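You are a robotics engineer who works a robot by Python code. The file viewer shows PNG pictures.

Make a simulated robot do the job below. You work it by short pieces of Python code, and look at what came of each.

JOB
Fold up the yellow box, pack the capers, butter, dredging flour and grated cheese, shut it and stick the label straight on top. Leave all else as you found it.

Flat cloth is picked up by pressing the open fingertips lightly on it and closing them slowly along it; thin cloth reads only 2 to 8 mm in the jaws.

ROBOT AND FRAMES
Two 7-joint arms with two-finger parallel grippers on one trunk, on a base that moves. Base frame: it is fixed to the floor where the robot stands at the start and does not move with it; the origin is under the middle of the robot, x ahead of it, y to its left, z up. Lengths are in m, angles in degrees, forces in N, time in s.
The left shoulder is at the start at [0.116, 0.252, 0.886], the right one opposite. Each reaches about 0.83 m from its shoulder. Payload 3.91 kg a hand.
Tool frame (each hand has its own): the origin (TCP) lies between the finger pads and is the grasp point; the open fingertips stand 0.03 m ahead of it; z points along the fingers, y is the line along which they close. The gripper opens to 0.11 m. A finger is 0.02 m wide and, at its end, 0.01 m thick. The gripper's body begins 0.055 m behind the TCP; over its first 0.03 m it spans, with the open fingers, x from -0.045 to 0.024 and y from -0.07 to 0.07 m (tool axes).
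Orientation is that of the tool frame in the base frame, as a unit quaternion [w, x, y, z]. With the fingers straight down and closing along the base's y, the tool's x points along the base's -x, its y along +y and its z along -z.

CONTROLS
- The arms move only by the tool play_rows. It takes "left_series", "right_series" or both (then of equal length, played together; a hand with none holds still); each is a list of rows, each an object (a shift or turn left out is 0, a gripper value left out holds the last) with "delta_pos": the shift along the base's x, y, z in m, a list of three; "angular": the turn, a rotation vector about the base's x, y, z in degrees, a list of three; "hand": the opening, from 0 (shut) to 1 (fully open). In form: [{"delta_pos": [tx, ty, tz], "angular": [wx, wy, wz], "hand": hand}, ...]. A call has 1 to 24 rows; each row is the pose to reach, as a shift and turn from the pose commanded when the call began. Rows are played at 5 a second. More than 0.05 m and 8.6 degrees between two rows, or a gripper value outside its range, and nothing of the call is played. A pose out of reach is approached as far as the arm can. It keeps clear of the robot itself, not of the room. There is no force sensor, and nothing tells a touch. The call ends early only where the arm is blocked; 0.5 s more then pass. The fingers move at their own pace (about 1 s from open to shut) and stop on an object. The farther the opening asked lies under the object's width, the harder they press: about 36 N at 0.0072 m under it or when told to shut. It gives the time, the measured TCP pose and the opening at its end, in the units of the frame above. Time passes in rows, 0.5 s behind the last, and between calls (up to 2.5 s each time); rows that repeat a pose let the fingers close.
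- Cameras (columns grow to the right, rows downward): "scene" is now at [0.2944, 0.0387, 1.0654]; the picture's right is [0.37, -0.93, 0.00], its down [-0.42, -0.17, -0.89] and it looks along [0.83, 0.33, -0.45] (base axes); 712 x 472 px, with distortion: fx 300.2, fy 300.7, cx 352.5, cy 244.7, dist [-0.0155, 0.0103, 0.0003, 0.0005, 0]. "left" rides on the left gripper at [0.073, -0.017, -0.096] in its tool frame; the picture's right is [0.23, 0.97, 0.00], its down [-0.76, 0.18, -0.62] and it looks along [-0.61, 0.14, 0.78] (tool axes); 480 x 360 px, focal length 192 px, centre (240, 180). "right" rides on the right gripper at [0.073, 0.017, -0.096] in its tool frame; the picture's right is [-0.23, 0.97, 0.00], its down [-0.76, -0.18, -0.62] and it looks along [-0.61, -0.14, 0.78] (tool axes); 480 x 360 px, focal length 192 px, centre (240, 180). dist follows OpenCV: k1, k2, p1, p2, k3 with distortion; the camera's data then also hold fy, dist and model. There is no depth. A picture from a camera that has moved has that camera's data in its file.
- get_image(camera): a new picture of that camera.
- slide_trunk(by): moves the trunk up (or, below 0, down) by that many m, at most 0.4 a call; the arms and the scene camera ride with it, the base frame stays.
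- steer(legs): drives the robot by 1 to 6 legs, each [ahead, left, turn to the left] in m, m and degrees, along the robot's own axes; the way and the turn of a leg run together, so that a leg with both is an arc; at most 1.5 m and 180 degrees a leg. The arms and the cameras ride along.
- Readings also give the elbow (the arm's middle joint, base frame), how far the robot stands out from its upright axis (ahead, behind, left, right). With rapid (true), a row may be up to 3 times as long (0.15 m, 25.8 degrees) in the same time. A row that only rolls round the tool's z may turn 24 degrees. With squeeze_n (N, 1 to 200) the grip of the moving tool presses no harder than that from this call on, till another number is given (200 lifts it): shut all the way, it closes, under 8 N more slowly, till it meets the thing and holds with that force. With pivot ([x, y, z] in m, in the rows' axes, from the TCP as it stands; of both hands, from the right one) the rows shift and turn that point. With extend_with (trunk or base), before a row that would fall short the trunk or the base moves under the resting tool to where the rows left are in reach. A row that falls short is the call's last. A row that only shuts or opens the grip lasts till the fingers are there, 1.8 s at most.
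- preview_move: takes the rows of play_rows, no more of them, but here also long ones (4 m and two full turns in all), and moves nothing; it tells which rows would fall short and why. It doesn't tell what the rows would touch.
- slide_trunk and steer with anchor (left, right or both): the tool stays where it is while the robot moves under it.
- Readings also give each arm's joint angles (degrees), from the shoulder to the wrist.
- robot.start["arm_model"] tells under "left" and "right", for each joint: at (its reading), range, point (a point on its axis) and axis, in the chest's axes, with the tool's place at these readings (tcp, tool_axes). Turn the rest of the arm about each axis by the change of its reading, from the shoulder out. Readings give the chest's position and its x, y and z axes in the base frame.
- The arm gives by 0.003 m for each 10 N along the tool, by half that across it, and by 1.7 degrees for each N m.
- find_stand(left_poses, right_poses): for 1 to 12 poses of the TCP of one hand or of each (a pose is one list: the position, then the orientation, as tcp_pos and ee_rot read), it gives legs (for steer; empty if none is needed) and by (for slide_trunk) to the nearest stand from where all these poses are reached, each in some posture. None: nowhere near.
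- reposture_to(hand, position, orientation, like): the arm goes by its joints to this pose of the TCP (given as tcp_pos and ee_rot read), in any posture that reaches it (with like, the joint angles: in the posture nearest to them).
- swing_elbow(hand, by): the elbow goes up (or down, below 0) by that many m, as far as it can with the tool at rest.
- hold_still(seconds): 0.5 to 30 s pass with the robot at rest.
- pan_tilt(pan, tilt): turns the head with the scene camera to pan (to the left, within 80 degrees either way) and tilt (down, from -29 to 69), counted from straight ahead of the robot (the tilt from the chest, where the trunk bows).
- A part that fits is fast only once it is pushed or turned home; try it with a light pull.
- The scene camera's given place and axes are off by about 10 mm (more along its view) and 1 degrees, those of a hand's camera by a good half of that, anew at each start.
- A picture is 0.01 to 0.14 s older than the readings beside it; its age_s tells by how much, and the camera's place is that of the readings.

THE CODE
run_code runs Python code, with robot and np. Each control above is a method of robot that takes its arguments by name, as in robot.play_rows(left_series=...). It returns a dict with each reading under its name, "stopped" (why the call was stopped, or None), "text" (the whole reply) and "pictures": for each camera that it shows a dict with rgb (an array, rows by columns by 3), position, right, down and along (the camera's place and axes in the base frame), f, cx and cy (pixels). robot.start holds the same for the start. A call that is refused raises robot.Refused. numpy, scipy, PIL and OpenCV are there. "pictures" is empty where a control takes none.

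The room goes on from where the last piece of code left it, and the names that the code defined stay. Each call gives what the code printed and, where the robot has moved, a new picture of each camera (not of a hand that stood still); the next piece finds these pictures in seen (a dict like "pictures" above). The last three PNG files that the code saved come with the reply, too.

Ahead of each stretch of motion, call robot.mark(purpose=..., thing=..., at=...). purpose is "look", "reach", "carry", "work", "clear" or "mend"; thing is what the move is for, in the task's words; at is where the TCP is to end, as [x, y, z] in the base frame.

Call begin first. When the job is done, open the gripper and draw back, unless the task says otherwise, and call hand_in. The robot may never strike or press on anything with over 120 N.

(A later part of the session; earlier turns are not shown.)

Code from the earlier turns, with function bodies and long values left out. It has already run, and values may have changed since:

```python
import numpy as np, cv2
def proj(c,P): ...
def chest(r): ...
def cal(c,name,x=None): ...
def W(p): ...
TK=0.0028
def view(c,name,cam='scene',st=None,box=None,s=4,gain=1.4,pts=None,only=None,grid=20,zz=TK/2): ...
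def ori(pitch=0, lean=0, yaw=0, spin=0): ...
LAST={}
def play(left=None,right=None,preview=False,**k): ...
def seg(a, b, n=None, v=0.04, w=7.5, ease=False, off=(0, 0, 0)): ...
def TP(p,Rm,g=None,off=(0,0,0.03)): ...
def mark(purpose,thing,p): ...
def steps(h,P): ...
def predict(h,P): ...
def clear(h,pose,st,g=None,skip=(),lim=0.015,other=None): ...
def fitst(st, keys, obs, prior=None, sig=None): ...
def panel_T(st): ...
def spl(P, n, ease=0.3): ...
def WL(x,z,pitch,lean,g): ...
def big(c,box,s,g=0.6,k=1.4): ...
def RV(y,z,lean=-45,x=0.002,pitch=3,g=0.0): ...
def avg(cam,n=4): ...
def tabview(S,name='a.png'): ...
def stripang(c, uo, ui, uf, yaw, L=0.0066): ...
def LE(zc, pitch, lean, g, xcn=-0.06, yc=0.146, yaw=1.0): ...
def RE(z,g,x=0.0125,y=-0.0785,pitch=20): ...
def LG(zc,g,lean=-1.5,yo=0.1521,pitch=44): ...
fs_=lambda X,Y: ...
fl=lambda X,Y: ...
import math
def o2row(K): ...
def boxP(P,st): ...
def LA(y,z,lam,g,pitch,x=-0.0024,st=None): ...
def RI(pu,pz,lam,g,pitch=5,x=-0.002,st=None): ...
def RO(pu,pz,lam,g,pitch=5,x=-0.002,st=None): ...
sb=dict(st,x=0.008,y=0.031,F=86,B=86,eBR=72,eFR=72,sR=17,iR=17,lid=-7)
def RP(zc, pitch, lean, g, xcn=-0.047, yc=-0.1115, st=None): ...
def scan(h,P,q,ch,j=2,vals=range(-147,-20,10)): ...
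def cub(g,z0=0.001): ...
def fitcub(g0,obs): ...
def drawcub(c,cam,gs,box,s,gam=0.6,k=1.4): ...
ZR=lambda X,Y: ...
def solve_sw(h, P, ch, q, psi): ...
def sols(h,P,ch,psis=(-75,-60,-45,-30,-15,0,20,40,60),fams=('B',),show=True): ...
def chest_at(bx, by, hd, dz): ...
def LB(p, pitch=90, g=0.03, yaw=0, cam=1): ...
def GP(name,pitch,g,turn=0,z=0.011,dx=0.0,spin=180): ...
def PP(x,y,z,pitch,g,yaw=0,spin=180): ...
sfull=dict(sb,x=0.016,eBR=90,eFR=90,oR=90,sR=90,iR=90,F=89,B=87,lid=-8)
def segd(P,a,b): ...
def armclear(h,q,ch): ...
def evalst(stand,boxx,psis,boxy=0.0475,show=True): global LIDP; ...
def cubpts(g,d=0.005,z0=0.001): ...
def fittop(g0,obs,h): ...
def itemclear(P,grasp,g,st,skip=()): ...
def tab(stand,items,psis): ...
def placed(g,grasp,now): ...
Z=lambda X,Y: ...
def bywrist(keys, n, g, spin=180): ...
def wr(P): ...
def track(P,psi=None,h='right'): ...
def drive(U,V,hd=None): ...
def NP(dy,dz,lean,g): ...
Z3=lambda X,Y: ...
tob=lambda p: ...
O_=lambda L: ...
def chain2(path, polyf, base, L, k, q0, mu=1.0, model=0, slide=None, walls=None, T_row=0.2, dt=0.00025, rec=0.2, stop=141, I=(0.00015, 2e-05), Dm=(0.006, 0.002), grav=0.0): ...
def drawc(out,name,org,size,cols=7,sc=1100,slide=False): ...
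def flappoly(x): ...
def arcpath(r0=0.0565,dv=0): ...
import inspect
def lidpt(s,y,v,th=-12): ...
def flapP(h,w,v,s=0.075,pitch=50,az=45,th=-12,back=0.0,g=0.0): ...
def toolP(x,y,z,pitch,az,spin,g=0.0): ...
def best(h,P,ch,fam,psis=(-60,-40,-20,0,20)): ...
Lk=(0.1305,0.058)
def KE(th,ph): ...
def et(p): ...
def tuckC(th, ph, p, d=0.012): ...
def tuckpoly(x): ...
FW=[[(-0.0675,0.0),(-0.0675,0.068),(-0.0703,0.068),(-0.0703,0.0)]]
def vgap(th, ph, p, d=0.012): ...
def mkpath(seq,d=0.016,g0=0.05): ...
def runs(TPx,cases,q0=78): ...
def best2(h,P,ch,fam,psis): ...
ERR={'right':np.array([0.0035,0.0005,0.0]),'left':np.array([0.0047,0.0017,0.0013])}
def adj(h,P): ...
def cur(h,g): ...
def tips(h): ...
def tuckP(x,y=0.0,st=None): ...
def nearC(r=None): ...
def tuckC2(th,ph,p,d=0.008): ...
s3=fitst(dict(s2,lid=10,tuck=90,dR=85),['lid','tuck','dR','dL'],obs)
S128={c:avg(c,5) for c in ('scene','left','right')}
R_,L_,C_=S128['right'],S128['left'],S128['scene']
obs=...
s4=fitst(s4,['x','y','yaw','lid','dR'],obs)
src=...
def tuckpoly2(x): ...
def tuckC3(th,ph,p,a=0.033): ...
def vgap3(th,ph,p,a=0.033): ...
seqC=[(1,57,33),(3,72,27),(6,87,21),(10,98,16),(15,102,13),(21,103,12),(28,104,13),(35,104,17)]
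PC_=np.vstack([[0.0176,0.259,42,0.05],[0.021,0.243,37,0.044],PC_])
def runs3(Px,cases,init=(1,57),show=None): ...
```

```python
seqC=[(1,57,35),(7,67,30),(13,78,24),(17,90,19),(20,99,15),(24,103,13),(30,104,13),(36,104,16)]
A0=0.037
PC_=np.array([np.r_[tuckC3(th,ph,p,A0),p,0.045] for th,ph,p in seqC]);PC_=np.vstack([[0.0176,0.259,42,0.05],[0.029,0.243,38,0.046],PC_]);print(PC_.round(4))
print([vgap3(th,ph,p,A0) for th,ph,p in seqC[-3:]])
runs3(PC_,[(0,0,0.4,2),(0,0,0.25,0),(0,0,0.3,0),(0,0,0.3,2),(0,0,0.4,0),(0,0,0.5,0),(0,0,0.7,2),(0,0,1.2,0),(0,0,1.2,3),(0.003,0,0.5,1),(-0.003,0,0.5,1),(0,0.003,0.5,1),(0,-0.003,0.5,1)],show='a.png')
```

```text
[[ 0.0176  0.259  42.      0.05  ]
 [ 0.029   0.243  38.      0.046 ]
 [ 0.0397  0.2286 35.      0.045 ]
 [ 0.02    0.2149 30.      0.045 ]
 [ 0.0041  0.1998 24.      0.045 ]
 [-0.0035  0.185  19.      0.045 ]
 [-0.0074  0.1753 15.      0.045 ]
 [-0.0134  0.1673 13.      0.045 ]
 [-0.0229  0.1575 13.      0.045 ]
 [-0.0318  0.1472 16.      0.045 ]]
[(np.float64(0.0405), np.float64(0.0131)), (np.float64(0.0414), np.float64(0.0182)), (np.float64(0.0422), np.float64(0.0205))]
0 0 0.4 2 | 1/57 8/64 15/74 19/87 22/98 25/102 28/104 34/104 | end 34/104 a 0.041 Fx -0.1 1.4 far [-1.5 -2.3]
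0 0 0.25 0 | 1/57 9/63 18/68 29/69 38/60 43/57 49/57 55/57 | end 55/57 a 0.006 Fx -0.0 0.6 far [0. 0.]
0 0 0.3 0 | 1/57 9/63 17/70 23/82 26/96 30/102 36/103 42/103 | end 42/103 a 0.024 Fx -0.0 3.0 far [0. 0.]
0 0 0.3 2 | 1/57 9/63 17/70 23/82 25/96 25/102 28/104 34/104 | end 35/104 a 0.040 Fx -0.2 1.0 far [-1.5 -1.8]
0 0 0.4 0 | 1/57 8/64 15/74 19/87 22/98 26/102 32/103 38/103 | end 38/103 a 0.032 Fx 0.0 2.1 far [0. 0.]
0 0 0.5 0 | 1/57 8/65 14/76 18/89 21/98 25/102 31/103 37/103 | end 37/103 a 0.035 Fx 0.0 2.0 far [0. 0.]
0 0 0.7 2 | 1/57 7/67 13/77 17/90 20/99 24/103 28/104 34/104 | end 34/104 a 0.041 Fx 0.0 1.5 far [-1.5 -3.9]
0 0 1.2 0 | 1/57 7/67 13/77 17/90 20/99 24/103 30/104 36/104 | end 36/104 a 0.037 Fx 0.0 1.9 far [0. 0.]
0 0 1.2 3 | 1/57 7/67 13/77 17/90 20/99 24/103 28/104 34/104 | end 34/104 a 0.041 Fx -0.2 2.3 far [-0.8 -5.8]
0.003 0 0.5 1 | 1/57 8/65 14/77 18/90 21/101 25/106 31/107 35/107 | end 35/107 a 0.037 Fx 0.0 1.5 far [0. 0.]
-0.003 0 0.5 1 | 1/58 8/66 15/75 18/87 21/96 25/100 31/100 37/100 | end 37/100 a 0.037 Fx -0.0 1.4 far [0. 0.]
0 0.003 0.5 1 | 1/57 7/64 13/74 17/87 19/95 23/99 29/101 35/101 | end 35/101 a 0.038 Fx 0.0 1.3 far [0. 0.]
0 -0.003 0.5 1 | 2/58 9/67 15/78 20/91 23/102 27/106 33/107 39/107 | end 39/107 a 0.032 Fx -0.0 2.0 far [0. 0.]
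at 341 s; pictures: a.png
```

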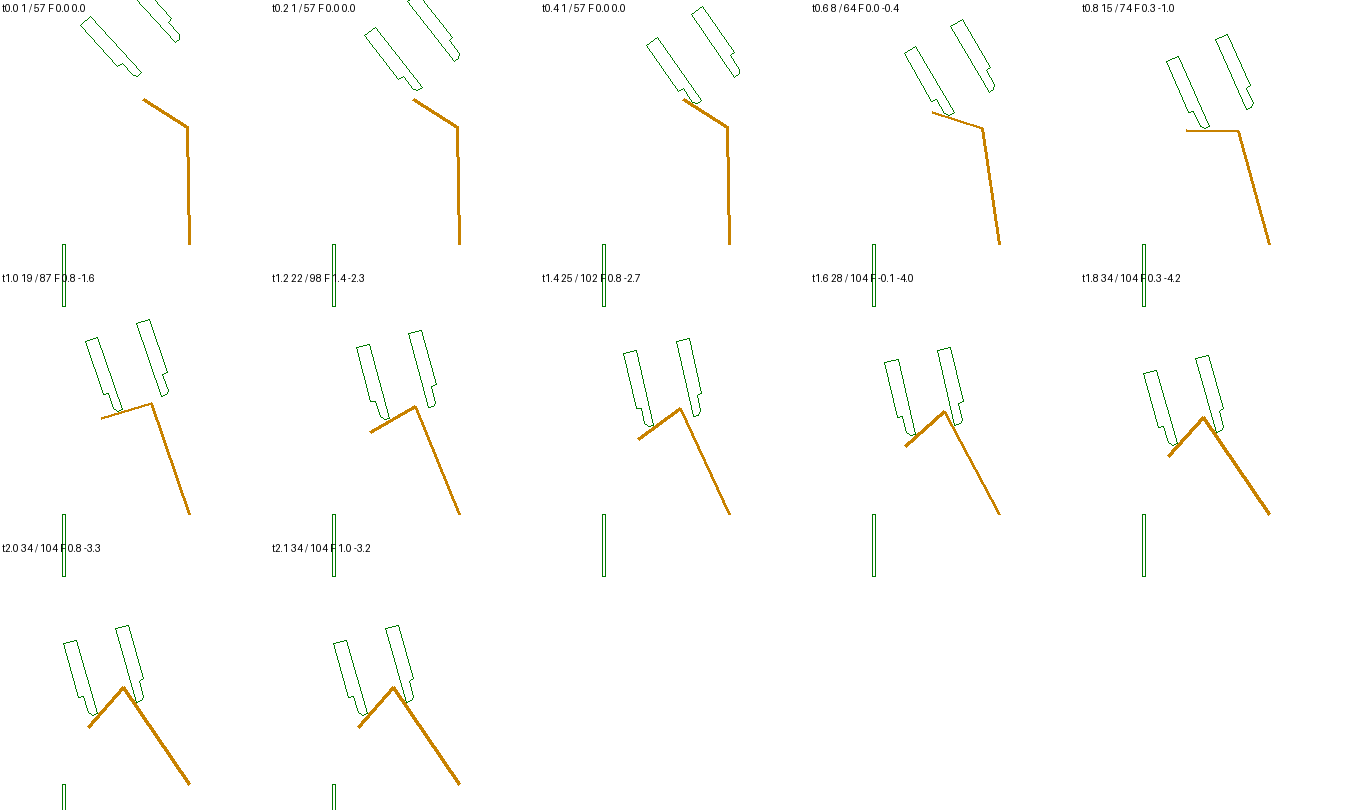

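```python
sb=dict(sb,x=s4['x'],y=s4['y'],yaw=s4['yaw']);sfull=dict(sfull,x=s4['x'],y=s4['y'],yaw=s4['yaw'])
ERR['left']=np.array([0.0045,0.0006,0.0016]);ERR['right']=np.array([0.005,0.0,-0.0007])
def tuckP2(x):
    e,t=et(x[2]);return tuckP(np.r_[np.array(x[:2])-t*0.002,x[2],x[3]],st=sb)
seqC=[(1,57,35),(4,62,32.5),(8,69,29),(13,78,24),(17,90,19),(20,99,15),(22.5,102,13.5),(24,103,13)]
X=np.array([np.r_[tuckC3(th,ph,p,A0),p,0.045] for th,ph,p in seqC]);X=np.vstack([[0.024,0.251,40,0.046],[0.033,0.239,37.5,0.045],X])
PL=[tuckP2(x) for x in X];Rn=cur('right',0.0)
PR=[Rn]*3+[flapP('right',w,v,th=th) for th,w,v in ((8.5,0.031,0.037),(9.5,0.022,0.036),(13,0.010,0.035),(17,0.003,0.035),(20,0.002,0.035),(22.5,0.002,0.035),(24,0.002,0.035))]
print(steps('left',adj('left',PL)),steps('right',adj('right',PR)));predict('left',PL);predict('right',PR)
for a,b,(th,ph,_) in zip(PL[2:],PR[2:],seqC): print(th,ph,clear('left',a,dict(s4,lid=th+3,tuck=ph),lim=0.012,other=b))
pv=play(left=adj('left',PL),right=adj('right',PR),preview=True)
if 'every row' in pv['text']:
    mark('work','tuck and lid of the yellow box',PL[-1][0])
    r=play(left=adj('left',PL),right=adj('right',PR))
```

```text
(np.float64(0.017), np.float64(5.0)) (np.float64(0.013), np.float64(0.6))
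left err 0.0 margin [ 64.  23.  57.  51.  89.  13. 156.] step 6.0 end [106.   1. -90.  79.  75. -86. -14.] elbow end [-0.12  0.34  0.39] y range 0.34 0.35
right err 0.0 margin [ 93.  81.  72.  27.  38.  76. 154.] step 3.0 end [  67.   60.  -66.  117. -126.   39.   17.] elbow end [-0.28 -0.42  0.29] y range -0.43 -0.42
1 57 tuck:f-tip:1
4 62 tuck:f-tip:-0
8 69 tuck:f-tip:-1
13 78 tuck:f-tip:-1
17 90 lid:f+tip:8 tuck:f-tip:-0
20 99 lid:f+tip:7 tuck:f-tip:-1
22.5 102 lid:f+tip:7 tuck:f-tip:-1
24 103 lid:f+tip:6 tuck:f-tip:-1
every row is in reach
t 343.0 stopped None
  left tcp [0.0228 0.0485 0.2035] tip [0.03   0.048  0.1744] err mm [ 4.5 -0.   3. ] deg [-0.7 -0.9 -0.6] gap 0.0454 
     q [85.3, -3.4, -62.2, 80.5, 46.5, -106.1, -25.0] elbow [-0.14  0.32  0.29]
  right tcp [ 0.0167 -0.0801  0.1413] tip [ 0.0332 -0.0641  0.122 ] err mm [ 4.3  0.4 -1. ] deg [-0.   0.  -0.2] gap 0.0 
     q [76.2, 61.5, -77.2, 117.8, -128.8, 35.0, 23.3] elbow [-0.27 -0.42  0.31]
at 343 s; pictures: scene, right, left
```

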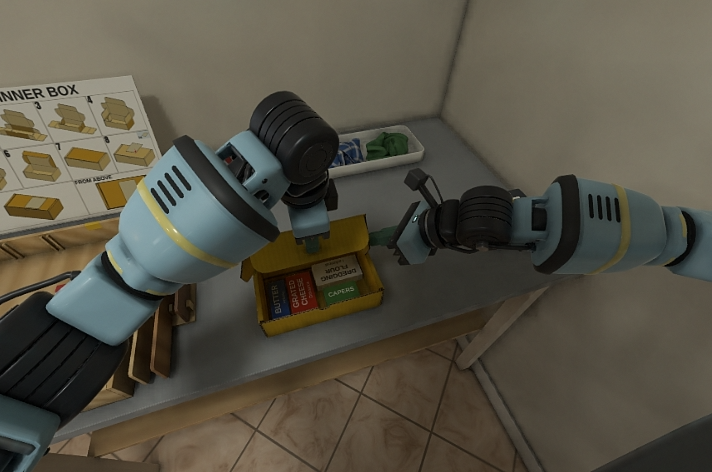

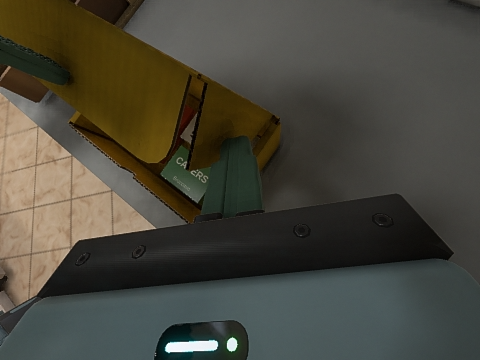

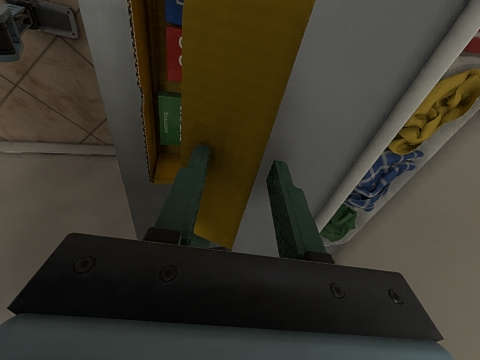

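```python
S129={c:avg(c,5) for c in ('scene','left','right')}
R_,L_,C_=S129['right'],S129['left'],S129['scene']
s5=dict(s4,lid=27,tuck=102,dR=92,dL=72)
view(C_,'a.png','scene',s5,box=(225,190,405,345),s=6,gain=1.6,only=['F','B','lid','tuck','dL','dR'])
view(L_,'b.png','left',s5,box=(100,0,340,260),s=4,gain=2.2,only=['F','lid','tuck'])
view(R_,'c.png','right',s5,box=(0,0,300,230),s=4,gain=2.0,only=['F','lid','tuck','dR'])
print(nearC())
```

```text
(array([-0.0112, -0.0009,  0.1689]), array([ 0.0329, -0.0012,  0.1798]), np.float64(13.881061098598536))
at 343 s; pictures: a.png, b.png, c.png
```

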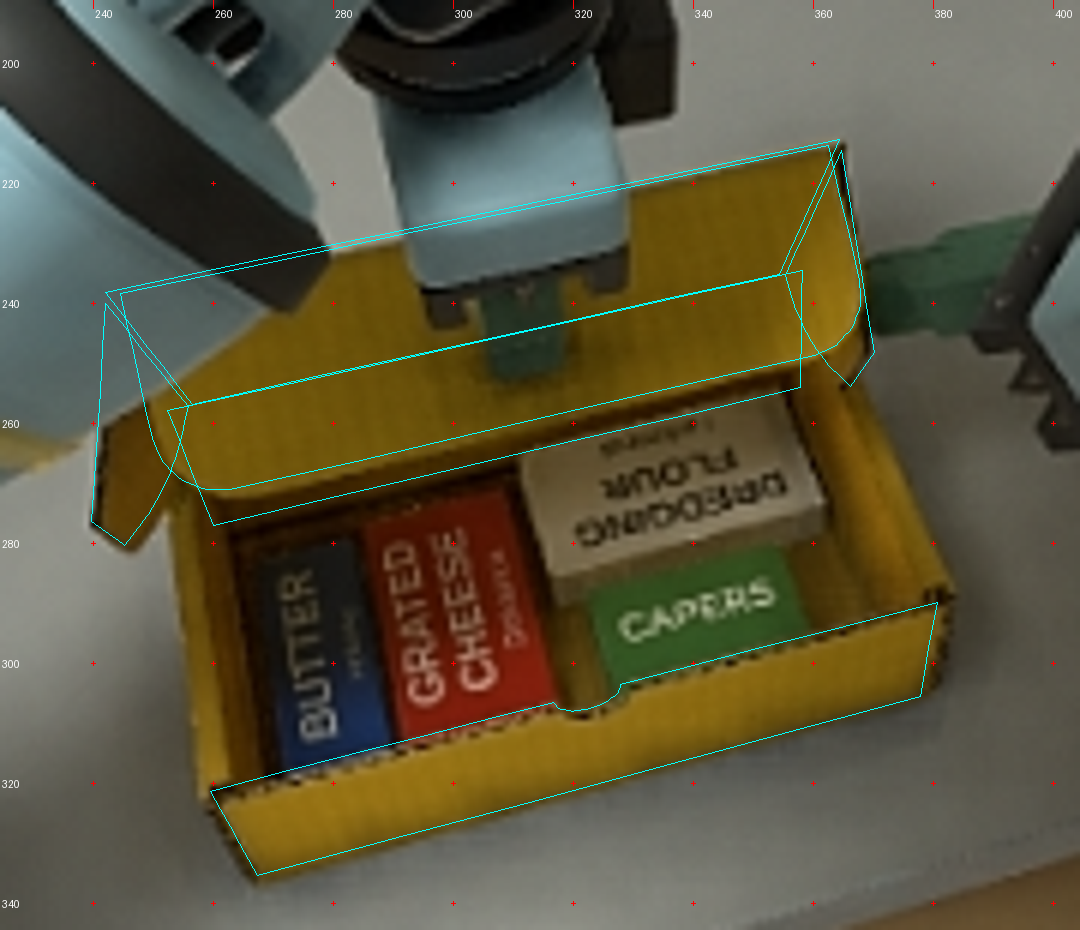

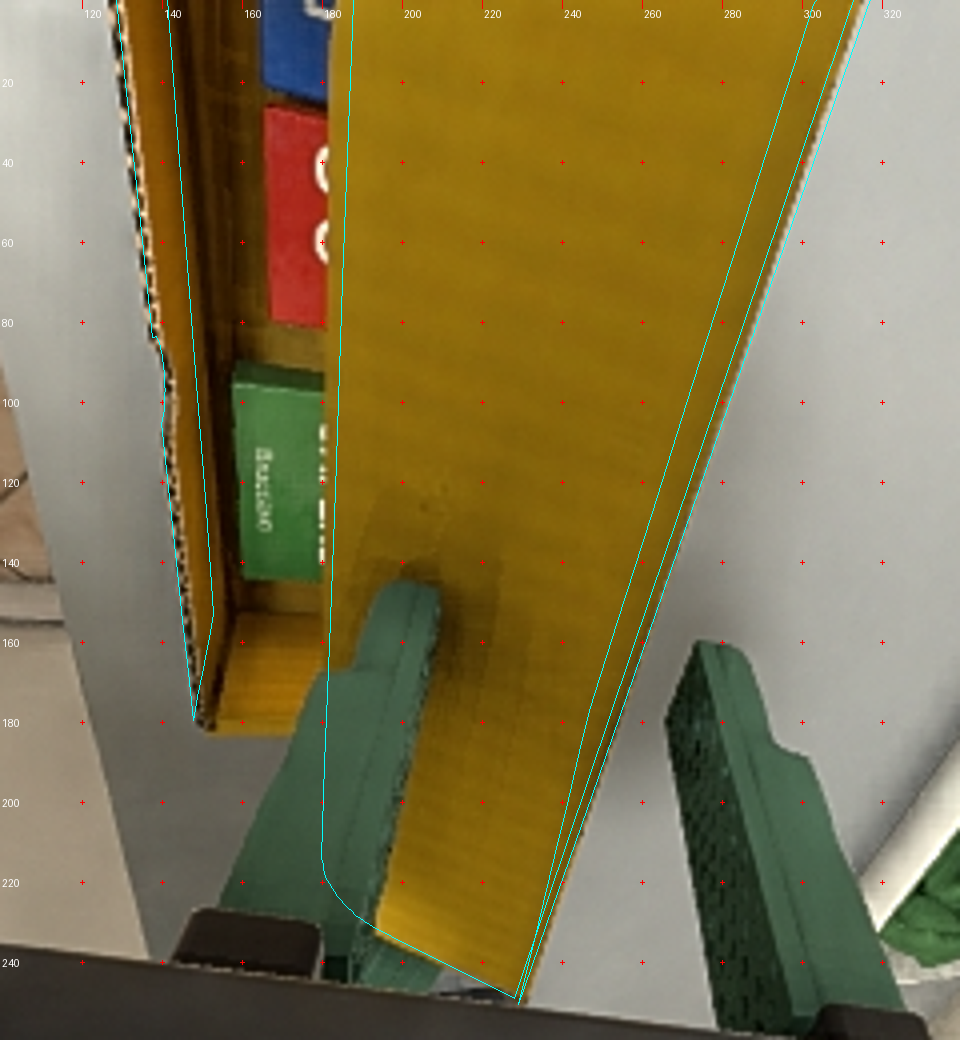

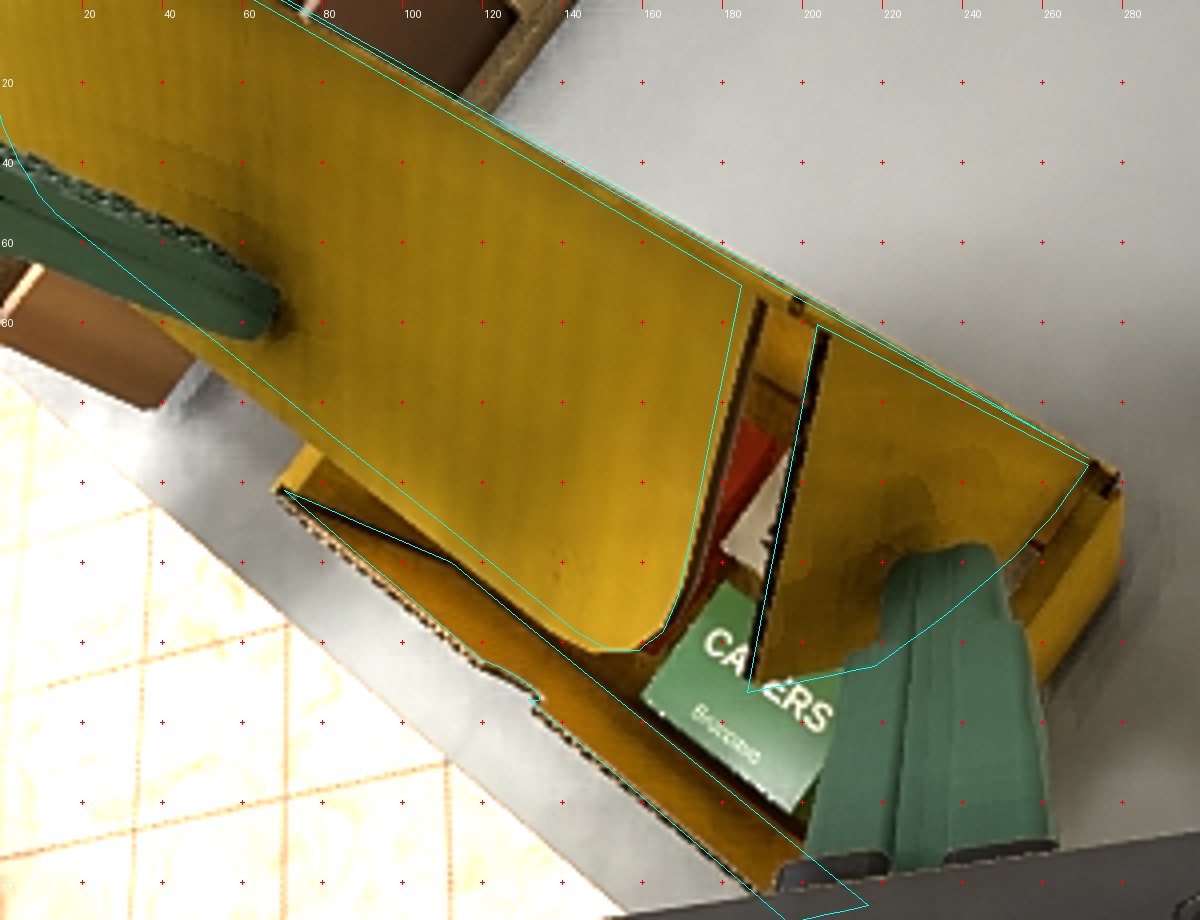

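```python
ERR['left']=np.array([0.0047,0.0003,0.0025]);ERR['right']=np.array([0.0047,0.0003,-0.001])
seqD=[(26.5,103,14),(30,103.5,16),(34,104,18),(37,104,20)]
X=np.array([np.r_[tuckC3(th,ph,p,A0),p,0.045] for th,ph,p in seqD]);print(X.round(4),vgap3(37,104,20,A0))
PL=[tuckP2(x) for x in X];PR=[flapP('right',0.002,0.035,th=s[0]) for s in seqD]
print(steps('left',adj('left',PL)),steps('right',adj('right',PR)),clear('right',PR[-1],dict(s5,lid=40),lim=0.03))
mark('work','lid of the yellow box',PL[-1][0])
r=play(left=adj('left',PL),right=adj('right',PR))
S130={c:avg(c,5) for c in ('scene','left','right')}
R_,L_,C_=S130['right'],S130['left'],S130['scene']
s5=dict(s4,lid=40,tuck=103,dR=92,dL=85)
view(C_,'a.png','scene',s5,box=(225,190,405,345),s=6,gain=1.6,only=['F','lid','tuck','dL','dR'])
print(nearC())
```

```text
[[-0.0177  0.1636 14.      0.045 ]
 [-0.0232  0.1577 16.      0.045 ]
 [-0.029   0.1507 18.      0.045 ]
 [-0.0332  0.1454 20.      0.045 ]] (np.float64(0.0414), np.float64(0.0182))
(np.float64(0.01), np.float64(2.0)) (np.float64(0.006), np.float64(0.0)) lid:f+tip:20 tuck:f-:21 sR:f-tip:29 dR:f-tip:-2
t 344.9 stopped None
  left tcp [-0.0006  0.0499  0.1883] tip [0.0104 0.0492 0.1604] err mm [5.4 0.7 8.9] deg [-1.1 -1.6 -0.2] gap 0.0468 
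     q [81.5, -0.3, -66.4, 91.4, 39.4, -104.9, -18.7] elbow [-0.15  0.34  0.27]
  right tcp [ 0.0061 -0.0805  0.1255] tip [ 0.0225 -0.0644  0.1062] err mm [ 4.1  0.1 -1.6] deg [ 0.   0.1 -0.1] gap 0.0 
     q [73.4, 61.9, -77.1, 118.4, -132.1, 33.9, 24.7] elbow [-0.28 -0.42  0.3 ]
(array([-0.0304, -0.0002,  0.1518]), array([ 0.0131, -0.    ,  0.1691]), np.float64(21.679972761131097))
at 345 s; pictures: scene, right, left, a.png
```

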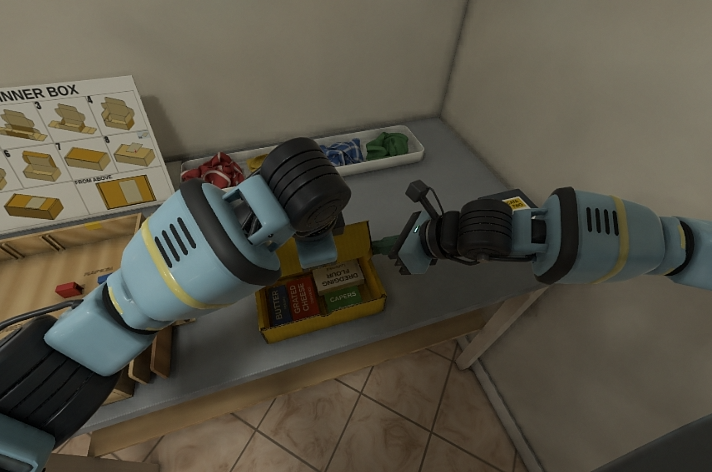

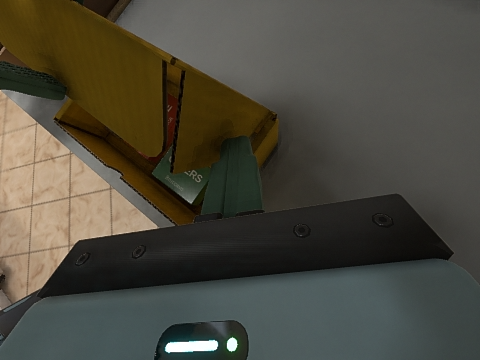

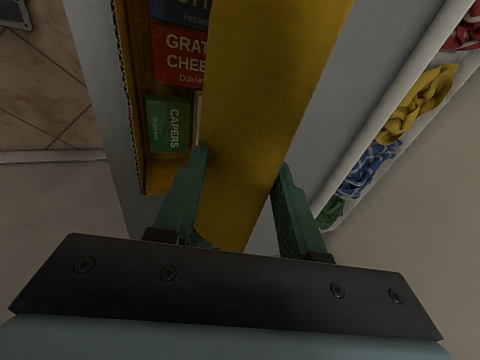

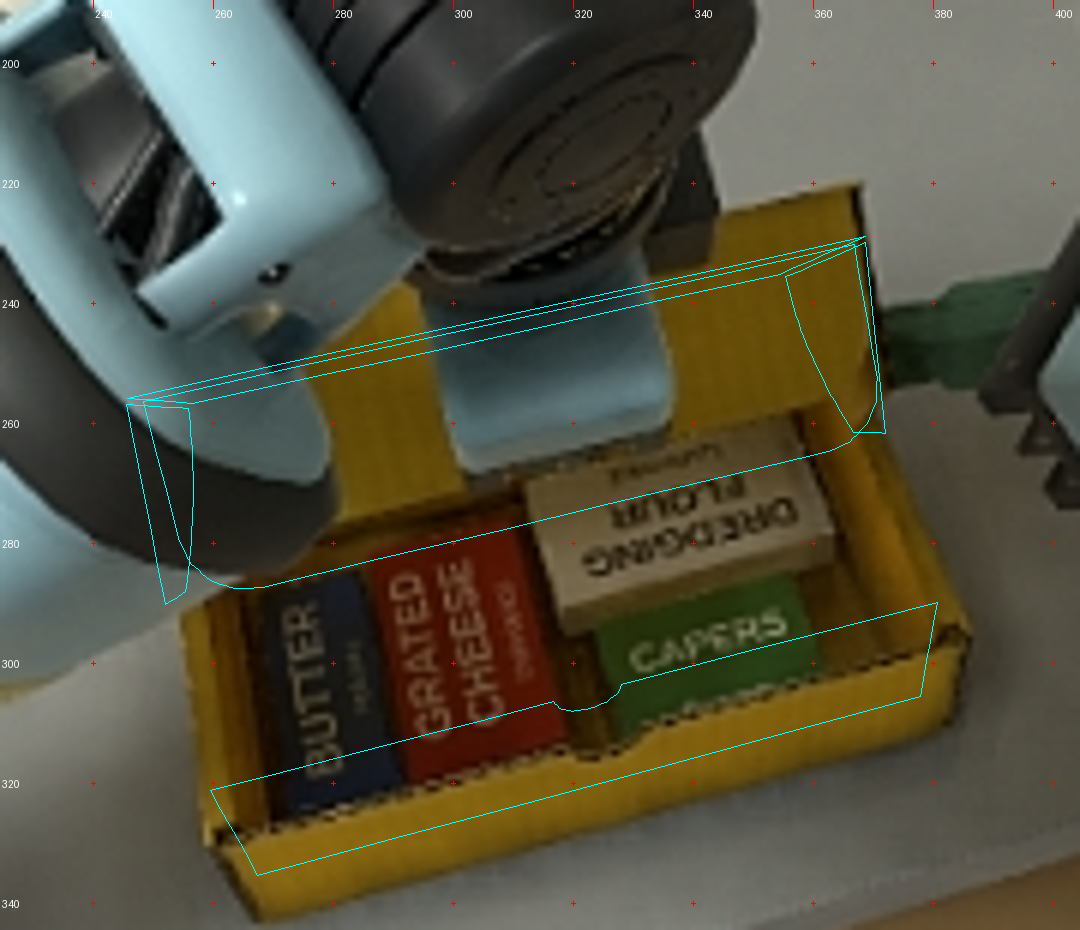

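```python
obs=[(C_,'scene','F',(-0.1328,0.1124),(259.7,329.5)),(C_,'scene','F',(-0.1328,-0.1124),(383.5,295.7)),(C_,'scene','F',(-0.1223,0),(324,316)),(R_,'right','F',(-0.1328,0.1124),(54,119.5)),(L_,'left','F',(-0.1328,-0.1124),(141.5,192)),
(R_,'right','dR',(0.237,-0.1605),(172,170.5)),(C_,'scene','lid',(0.264,-0.104),(368,220.5)),(R_,'right','tuck',(0.264,-0.100),(164,61.5)),(C_,'scene','tuck',(0.322,-0.082),(360,257.5))]
s5=fitst(dict(s4,x=0.007,lid=28,tuck=103,dR=90),['x','y','yaw','lid','dR','tuck'],obs)
view(C_,'a.png','scene',s5,box=(225,190,405,350),s=6,gain=1.6,only=['F','lid','tuck','dL','dR','sL','sR'])
view(R_,'c.png','right',s5,box=(0,0,300,240),s=4,gain=2.2,only=['F','lid','tuck','dR','sR'])
big(R_,(200,80,300,180),10,0.55,1.7).save('b.png')
```

```text
{'x': 0.0079, 'y': 0.0473, 'yaw': 0.1, 'lid': 29.3, 'dR': 96.7, 'tuck': 116.8} [2.4, -2.1, 0.5, -1.9, 1.7, -3.4, 1.4, -0.1, 2.7, 1.4, -1.6, 1.8, 0.0, -1.3, -3.0, -0.7, 1.8, -2.6]
at 345 s; pictures: a.png, c.png, b.png
```

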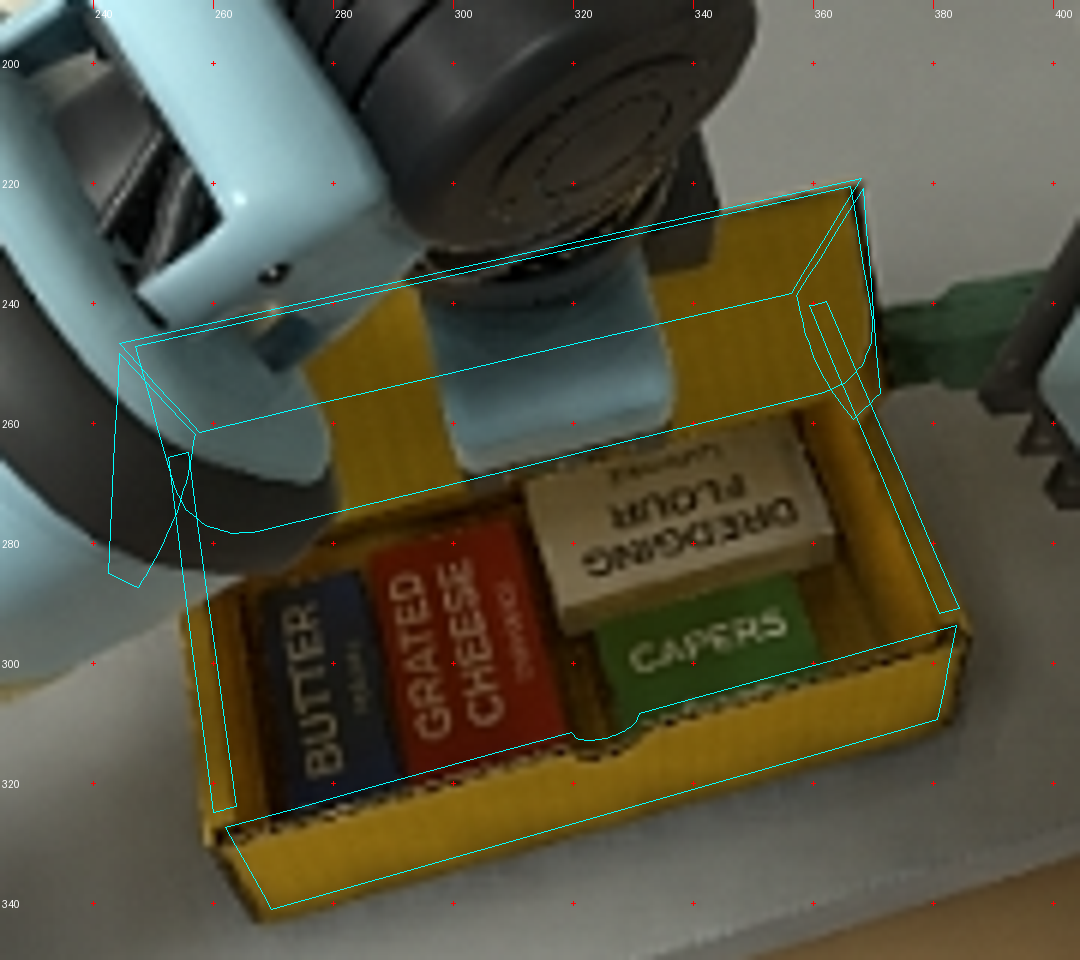

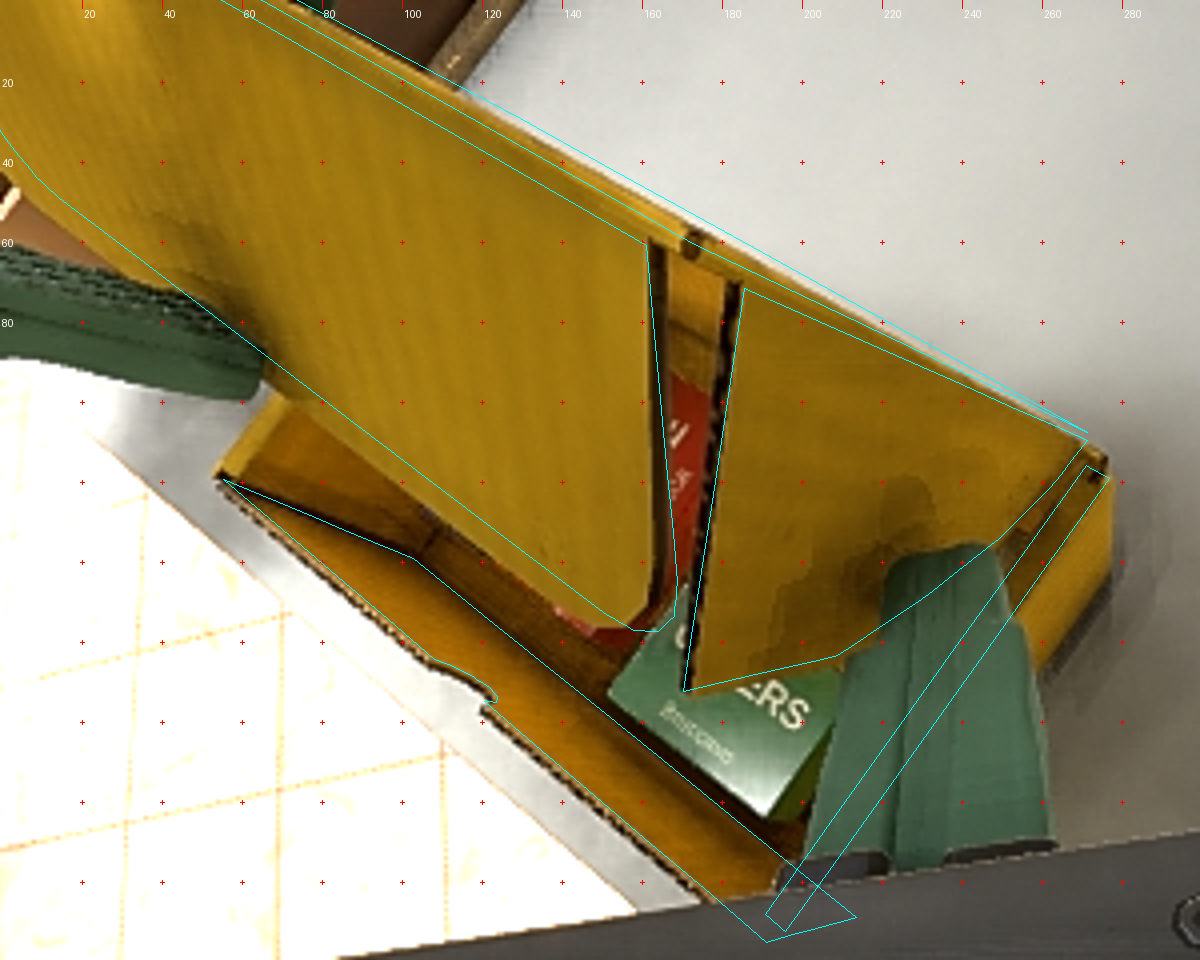

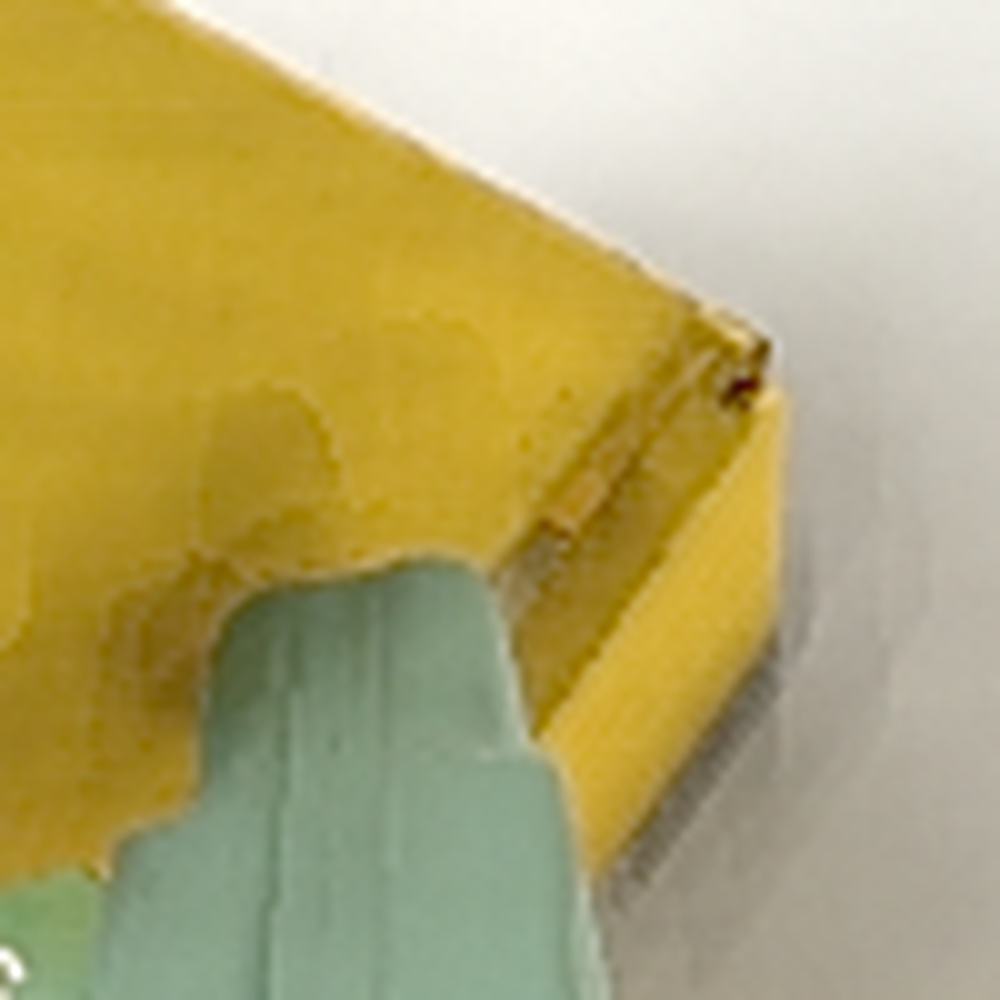

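```python
sb=dict(sb,x=0.0065,y=0.0478,yaw=-0.2)
def cornerP(th,s=0.092,dw=0.0,dv=0.0,g=0.045):
    k=(g/2-0.0097)/2**.5;p=lidpt(s,0.104+0.0003-k+dw,-0.0028+k+dv,th)
    return boxP(TP(p,ori(th,0,0,135),g),sb)
ERR['left']=np.array([0.0047,0.0003,0.0022])
Ln=cur('left',0.045);print(tob(Ln[0]+Ln[1][:,2]*.03))
H=cornerP(15,0.168,0.018,-0.01);print(tob(H[0]+H[1][:,2]*.03))
k1=boxP(TP([0.008,0.001,0.19],ori(19,0,0,91),0.045),sb);k2=boxP(TP([0.020,0.03,0.238],ori(17,0,0,103),0.045),sb)
PL=spl([Ln,k1,k2,H],11,0.6)
Rn=cur('right',0.0);Rt=flapP('right',0.002,0.027,s=0.085,th=18);print(tob(Rn[0]),tob(Rt[0]))
PR=seg(Rn,Rt,n=5,ease=True)
for a in PL: print(tob(a[0]+a[1][:,2]*.03),'|',clear('left',a,dict(s5,**sb,**{}) | dict(lid=13,tuck=62,dL=72,dR=93),lim=0.015,other=PR[-1]),'|',clear('left',a,dict(s5,**sb) | dict(lid=25,tuck=62,dL=72,dR=93),lim=0.015))
print(steps('left',adj('left',PL)),steps('right',adj('right',PR)));predict('left',PL)
ch=chest(LAST['r'])
for th in (15,35,55): print(th,best('left',cornerP(th),ch,('B',),psis=(-40,-20,0)))
play(left=adj('left',PL),right=adj('right',PR),preview=True);
```

```text
[0.0024 0.0015 0.1534]
[0.0311 0.1132 0.2312]
[ 0.0007 -0.1281  0.1261] [ 0.0102 -0.1297  0.1598]
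[0.0036 0.0012 0.1627] | tuck:f+:-8 | lid:f+tip:-5 tuck:f-:-4
[0.0056 0.001  0.1761] | lid:f+tip:14 tuck:f+:-3 | lid:f+tip:-1 tuck:f-:-8
[0.0084 0.0011 0.1919] | lid:f+tip:11 tuck:f+tip:-4 | lid:f+tip:9 tuck:f-tip:-5
[0.0123 0.0067 0.2124] | tuck:f-tip:4 | tuck:f-tip:6
[0.0169 0.0192 0.232 ] | tuck:f-tip:6 | 
[0.0209 0.0335 0.238 ] | tuck:f-tip:11 | 
[0.0241 0.0498 0.2377] | tuck:f-tip:11 | 
[0.0268 0.068  0.2368] | tuck:f-tip:10 | 
[0.0289 0.0862 0.2352] | tuck:f-tip:11 | 
[0.0303 0.102  0.2331] |  | 
[0.0311 0.1132 0.2312] |  | 
(np.float64(0.024), np.float64(7.0)) (np.float64(0.01), np.float64(0.1))
left err 0.0 margin [ 54.  23.  54.  50.  82.  12. 111.] step 8.0 end [116.  19. -93.  94.  82. -85. -61.] elbow end [-0.14  0.45  0.44] y range 0.34 0.45
15 -40B [79, 8, -57, 90, 43, -107, -77] m8 | -20B [92, 14, -74, 90, 59, -96, -67] m19 | 0B [105, 16, -92, 90, 72, -83, -61] m32
35 -40B [69, 14, -62, 110, 21, -103, -70] m12 | -20B [84, 19, -79, 110, 34, -95, -55] m20 | 0B [101, 19, -97, 110, 45, -85, -42] m30
55 -40B [60, 18, -72, 117, -8, -95, -64] m20 | -20B [77, 20, -89, 117, 3, -96, -46] m19 | 0B [94, 18, -107, 117, 14, -93, -29] m22
every row is in reach
at 345 s; pictures: scene
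```

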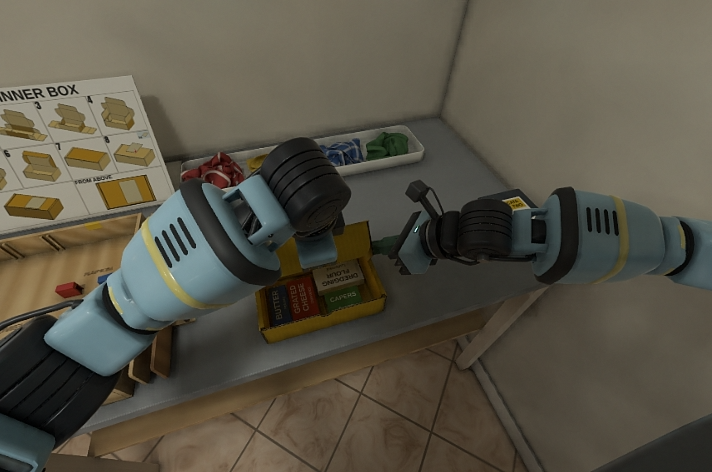

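```python
H=cornerP(15,0.172,0.018,-0.01);k2=boxP(TP([0.020,0.028,0.243],ori(17,0,0,103),0.045),sb)
PL=spl([Ln,k1,k2,H],11,0.6)
mark('mend','left dust flap of the yellow box',PL[-1][0])
r=play(left=adj('left',PL),right=adj('right',PR))
S131={c:avg(c,5) for c in ('scene','left','right')}
R_,L_,C_=S131['right'],S131['left'],S131['scene']
s6=dict(s5,x=sb['x'],y=sb['y'],yaw=sb['yaw'],lid=16,tuck=62,dL=72,dR=92)
view(C_,'a.png','scene',s6,box=(225,180,405,350),s=6,gain=1.6,only=['F','lid','tuck','dL','dR','sL','sR'])
view(L_,'b.png','left',s6,box=(90,0,390,260),s=4,gain=2.0,only=['F','B','lid','tuck','dL','sL'])
```

```text
t 348.2 stopped None
  left tcp [0.0298 0.162  0.2618] tip [0.0375 0.1613 0.2328] err mm [ 5.3  1.3 -0.1] deg [-1.2  0.1 -0.2] gap 0.0457 
     q [100.6, 18.4, -72.7, 95.2, 69.4, -99.3, -64.9] elbow [-0.13  0.44  0.37]
  right tcp [ 0.0172 -0.0811  0.1591] tip [ 0.0336 -0.0649  0.1399] err mm [ 5.6  1.1 -1.7] deg [ 0.1 -0.1 -0.2] gap 0.0 
     q [78.0, 62.4, -76.4, 119.0, -125.3, 36.4, 21.5] elbow [-0.28 -0.43  0.32]
at 348 s; pictures: scene, right, left, a.png, b.png
```

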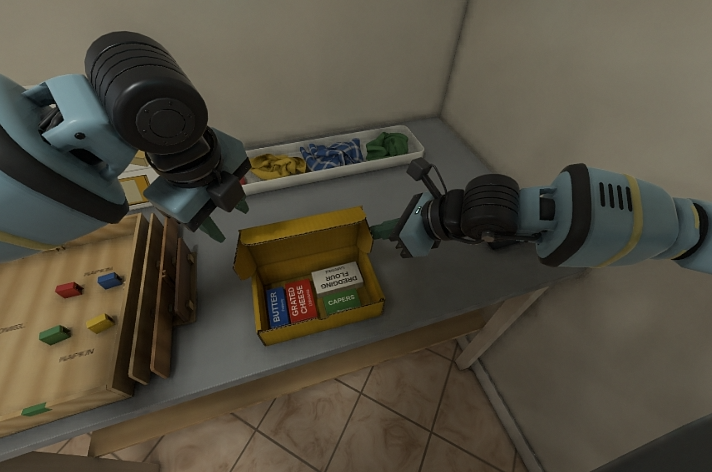

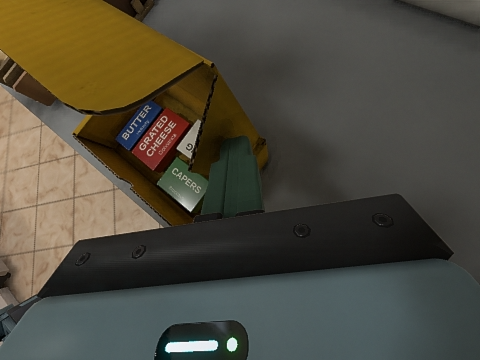

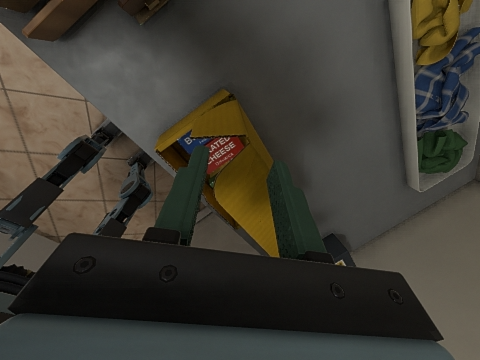

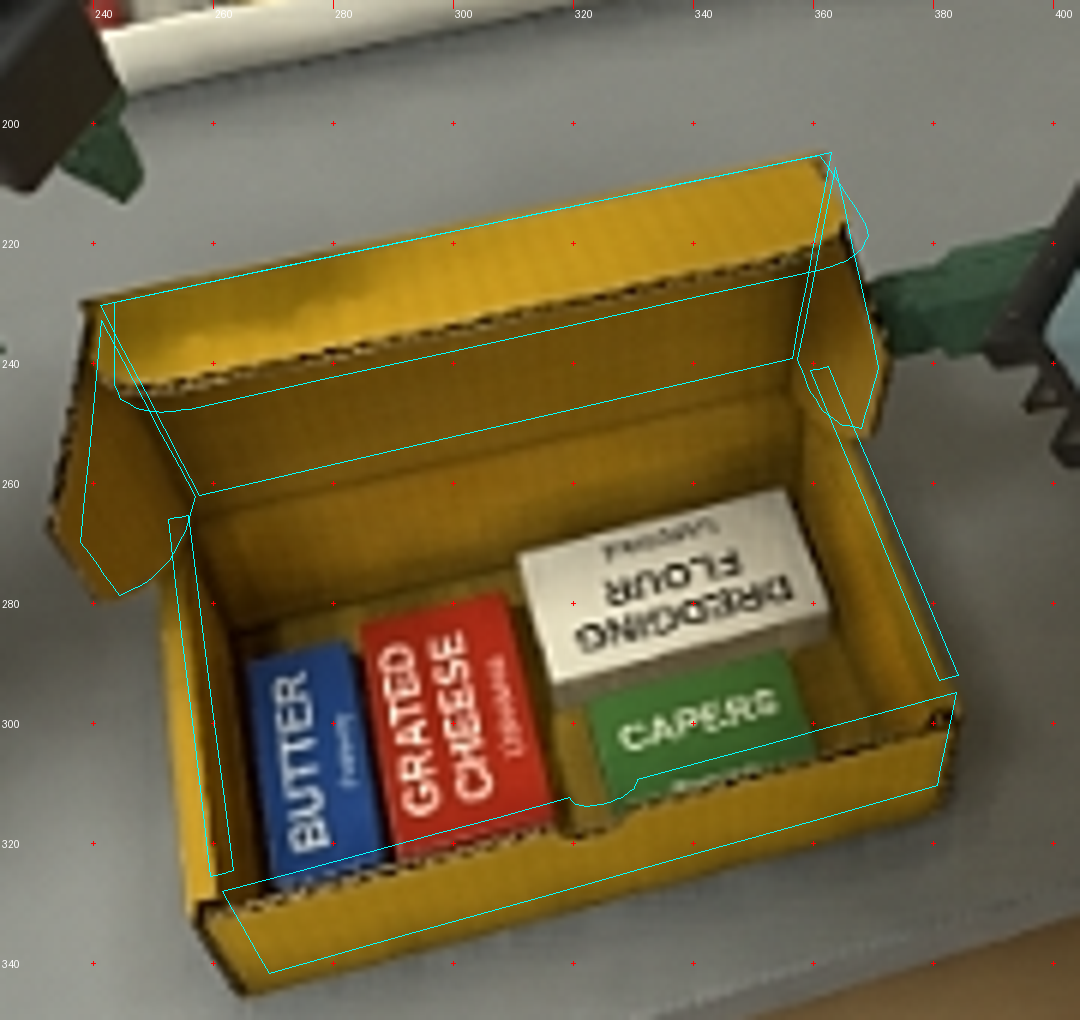

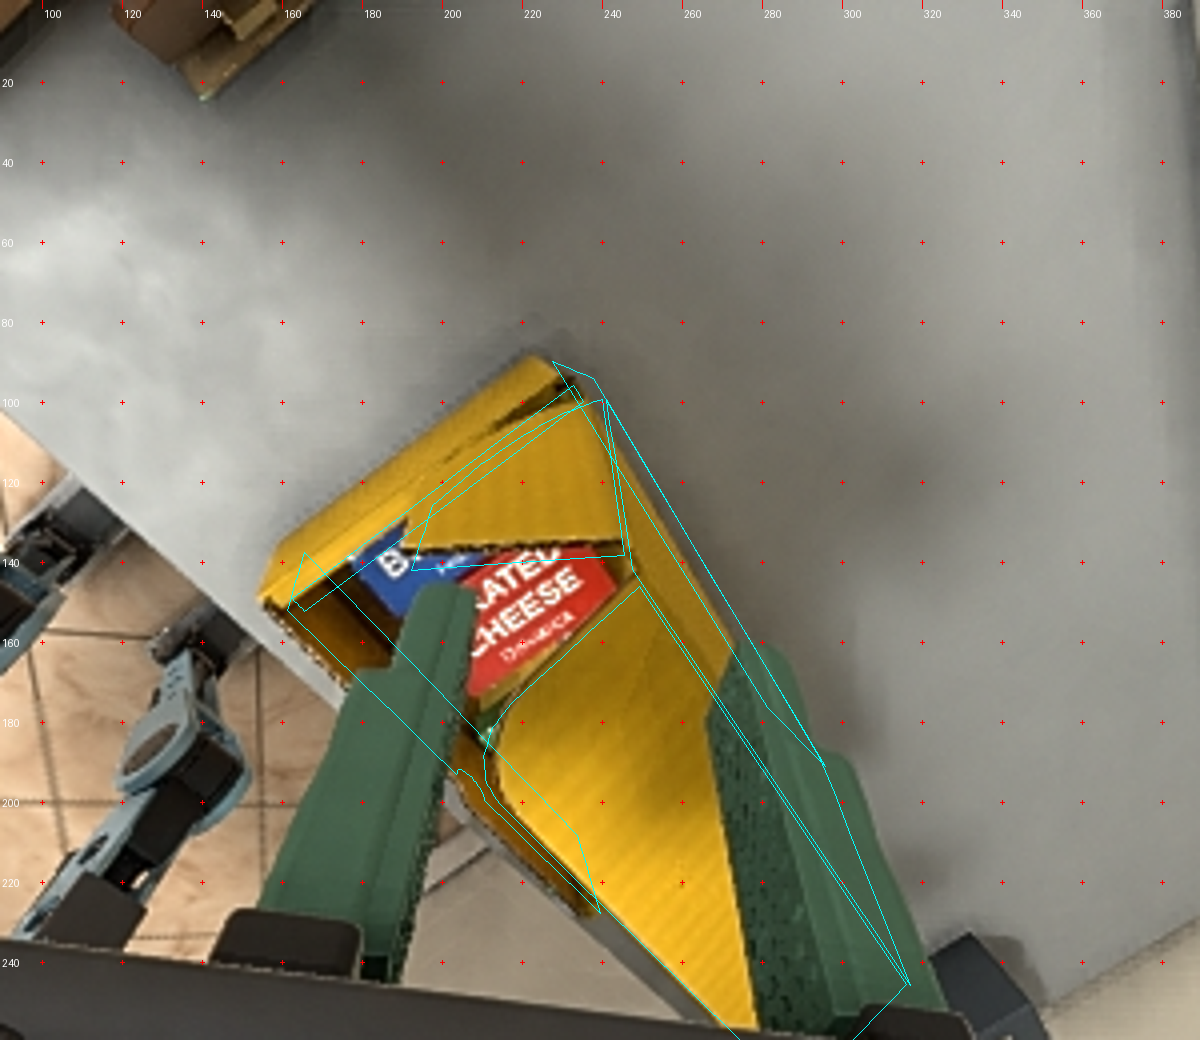

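```python
obs=[(C_,'scene','F',(-0.1328,0.1124),(257.3,330)),(C_,'scene','F',(-0.1328,-0.1124),(381.3,298.8)),(C_,'scene','F',(-0.1223,0),(321.7,318)),(C_,'scene','lid',(0.264,0.104),(238.3,229.5)),(C_,'scene','lid',(0.264,-0.104),(362.5,205)),(C_,'scene','dL',(0.237,0.1605),(232.8,266.5)),(C_,'scene','dR',(0.237,-0.1605),(372.8,240)),(C_,'scene','tuck',(0.322,0.082),(249,244.5)),(C_,'scene','tuck',(0.322,-0.082),(361,221)),
(L_,'left','dL',(0.237,0.1605),(190,135.5)),(L_,'left','dL',(0.258,0.104),(244,135)),(L_,'left','F',(-0.1328,0.1124),(155,149.5)),(L_,'left','F',(-0.1328,-0.1124),(236.5,228)),(R_,'right','F',(-0.1328,0.1124),(73,135)),(R_,'right','dR',(0.237,-0.1605),(190,161)),(R_,'right','lid',(0.264,-0.104),(212,64))]
s6=fitst(s6,['x','y','yaw','lid','dR','dL','tuck','B'],obs)
view(C_,'a.png','scene',s6,box=(225,180,405,350),s=6,gain=1.6,only=['F','B','lid','tuck','dL','dR','sL','sR'])
view(L_,'b.png','left',s6,box=(140,70,300,250),s=6,gain=2.0,only=['F','B','lid','tuck','dL','sL'])
view(R_,'c.png','right',s6,box=(0,0,300,240),s=4,gain=2.2,only=['F','lid','tuck','dR','sR'])
```

```text
{'x': 0.0026, 'y': 0.0532, 'yaw': -0.3, 'lid': 22.2, 'dR': 90.0, 'dL': 70.2, 'tuck': 56.4, 'B': 80.9} [1.4, 1.0, 0.6, -1.3, 1.4, -1.8, -0.5, 0.5, -2.8, -0.3, 0.7, 2.8, -4.2, 0.1, 2.4, -0.4, -3.5, 0.0, 0.8, -1.0, 1.3, -3.3, 1.7, 1.5, 0.3, -0.5, 0.2, 1.2, -1.5, 5.0, 0.6, -0.8]
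at 348 s; pictures: a.png, b.png, c.png
```

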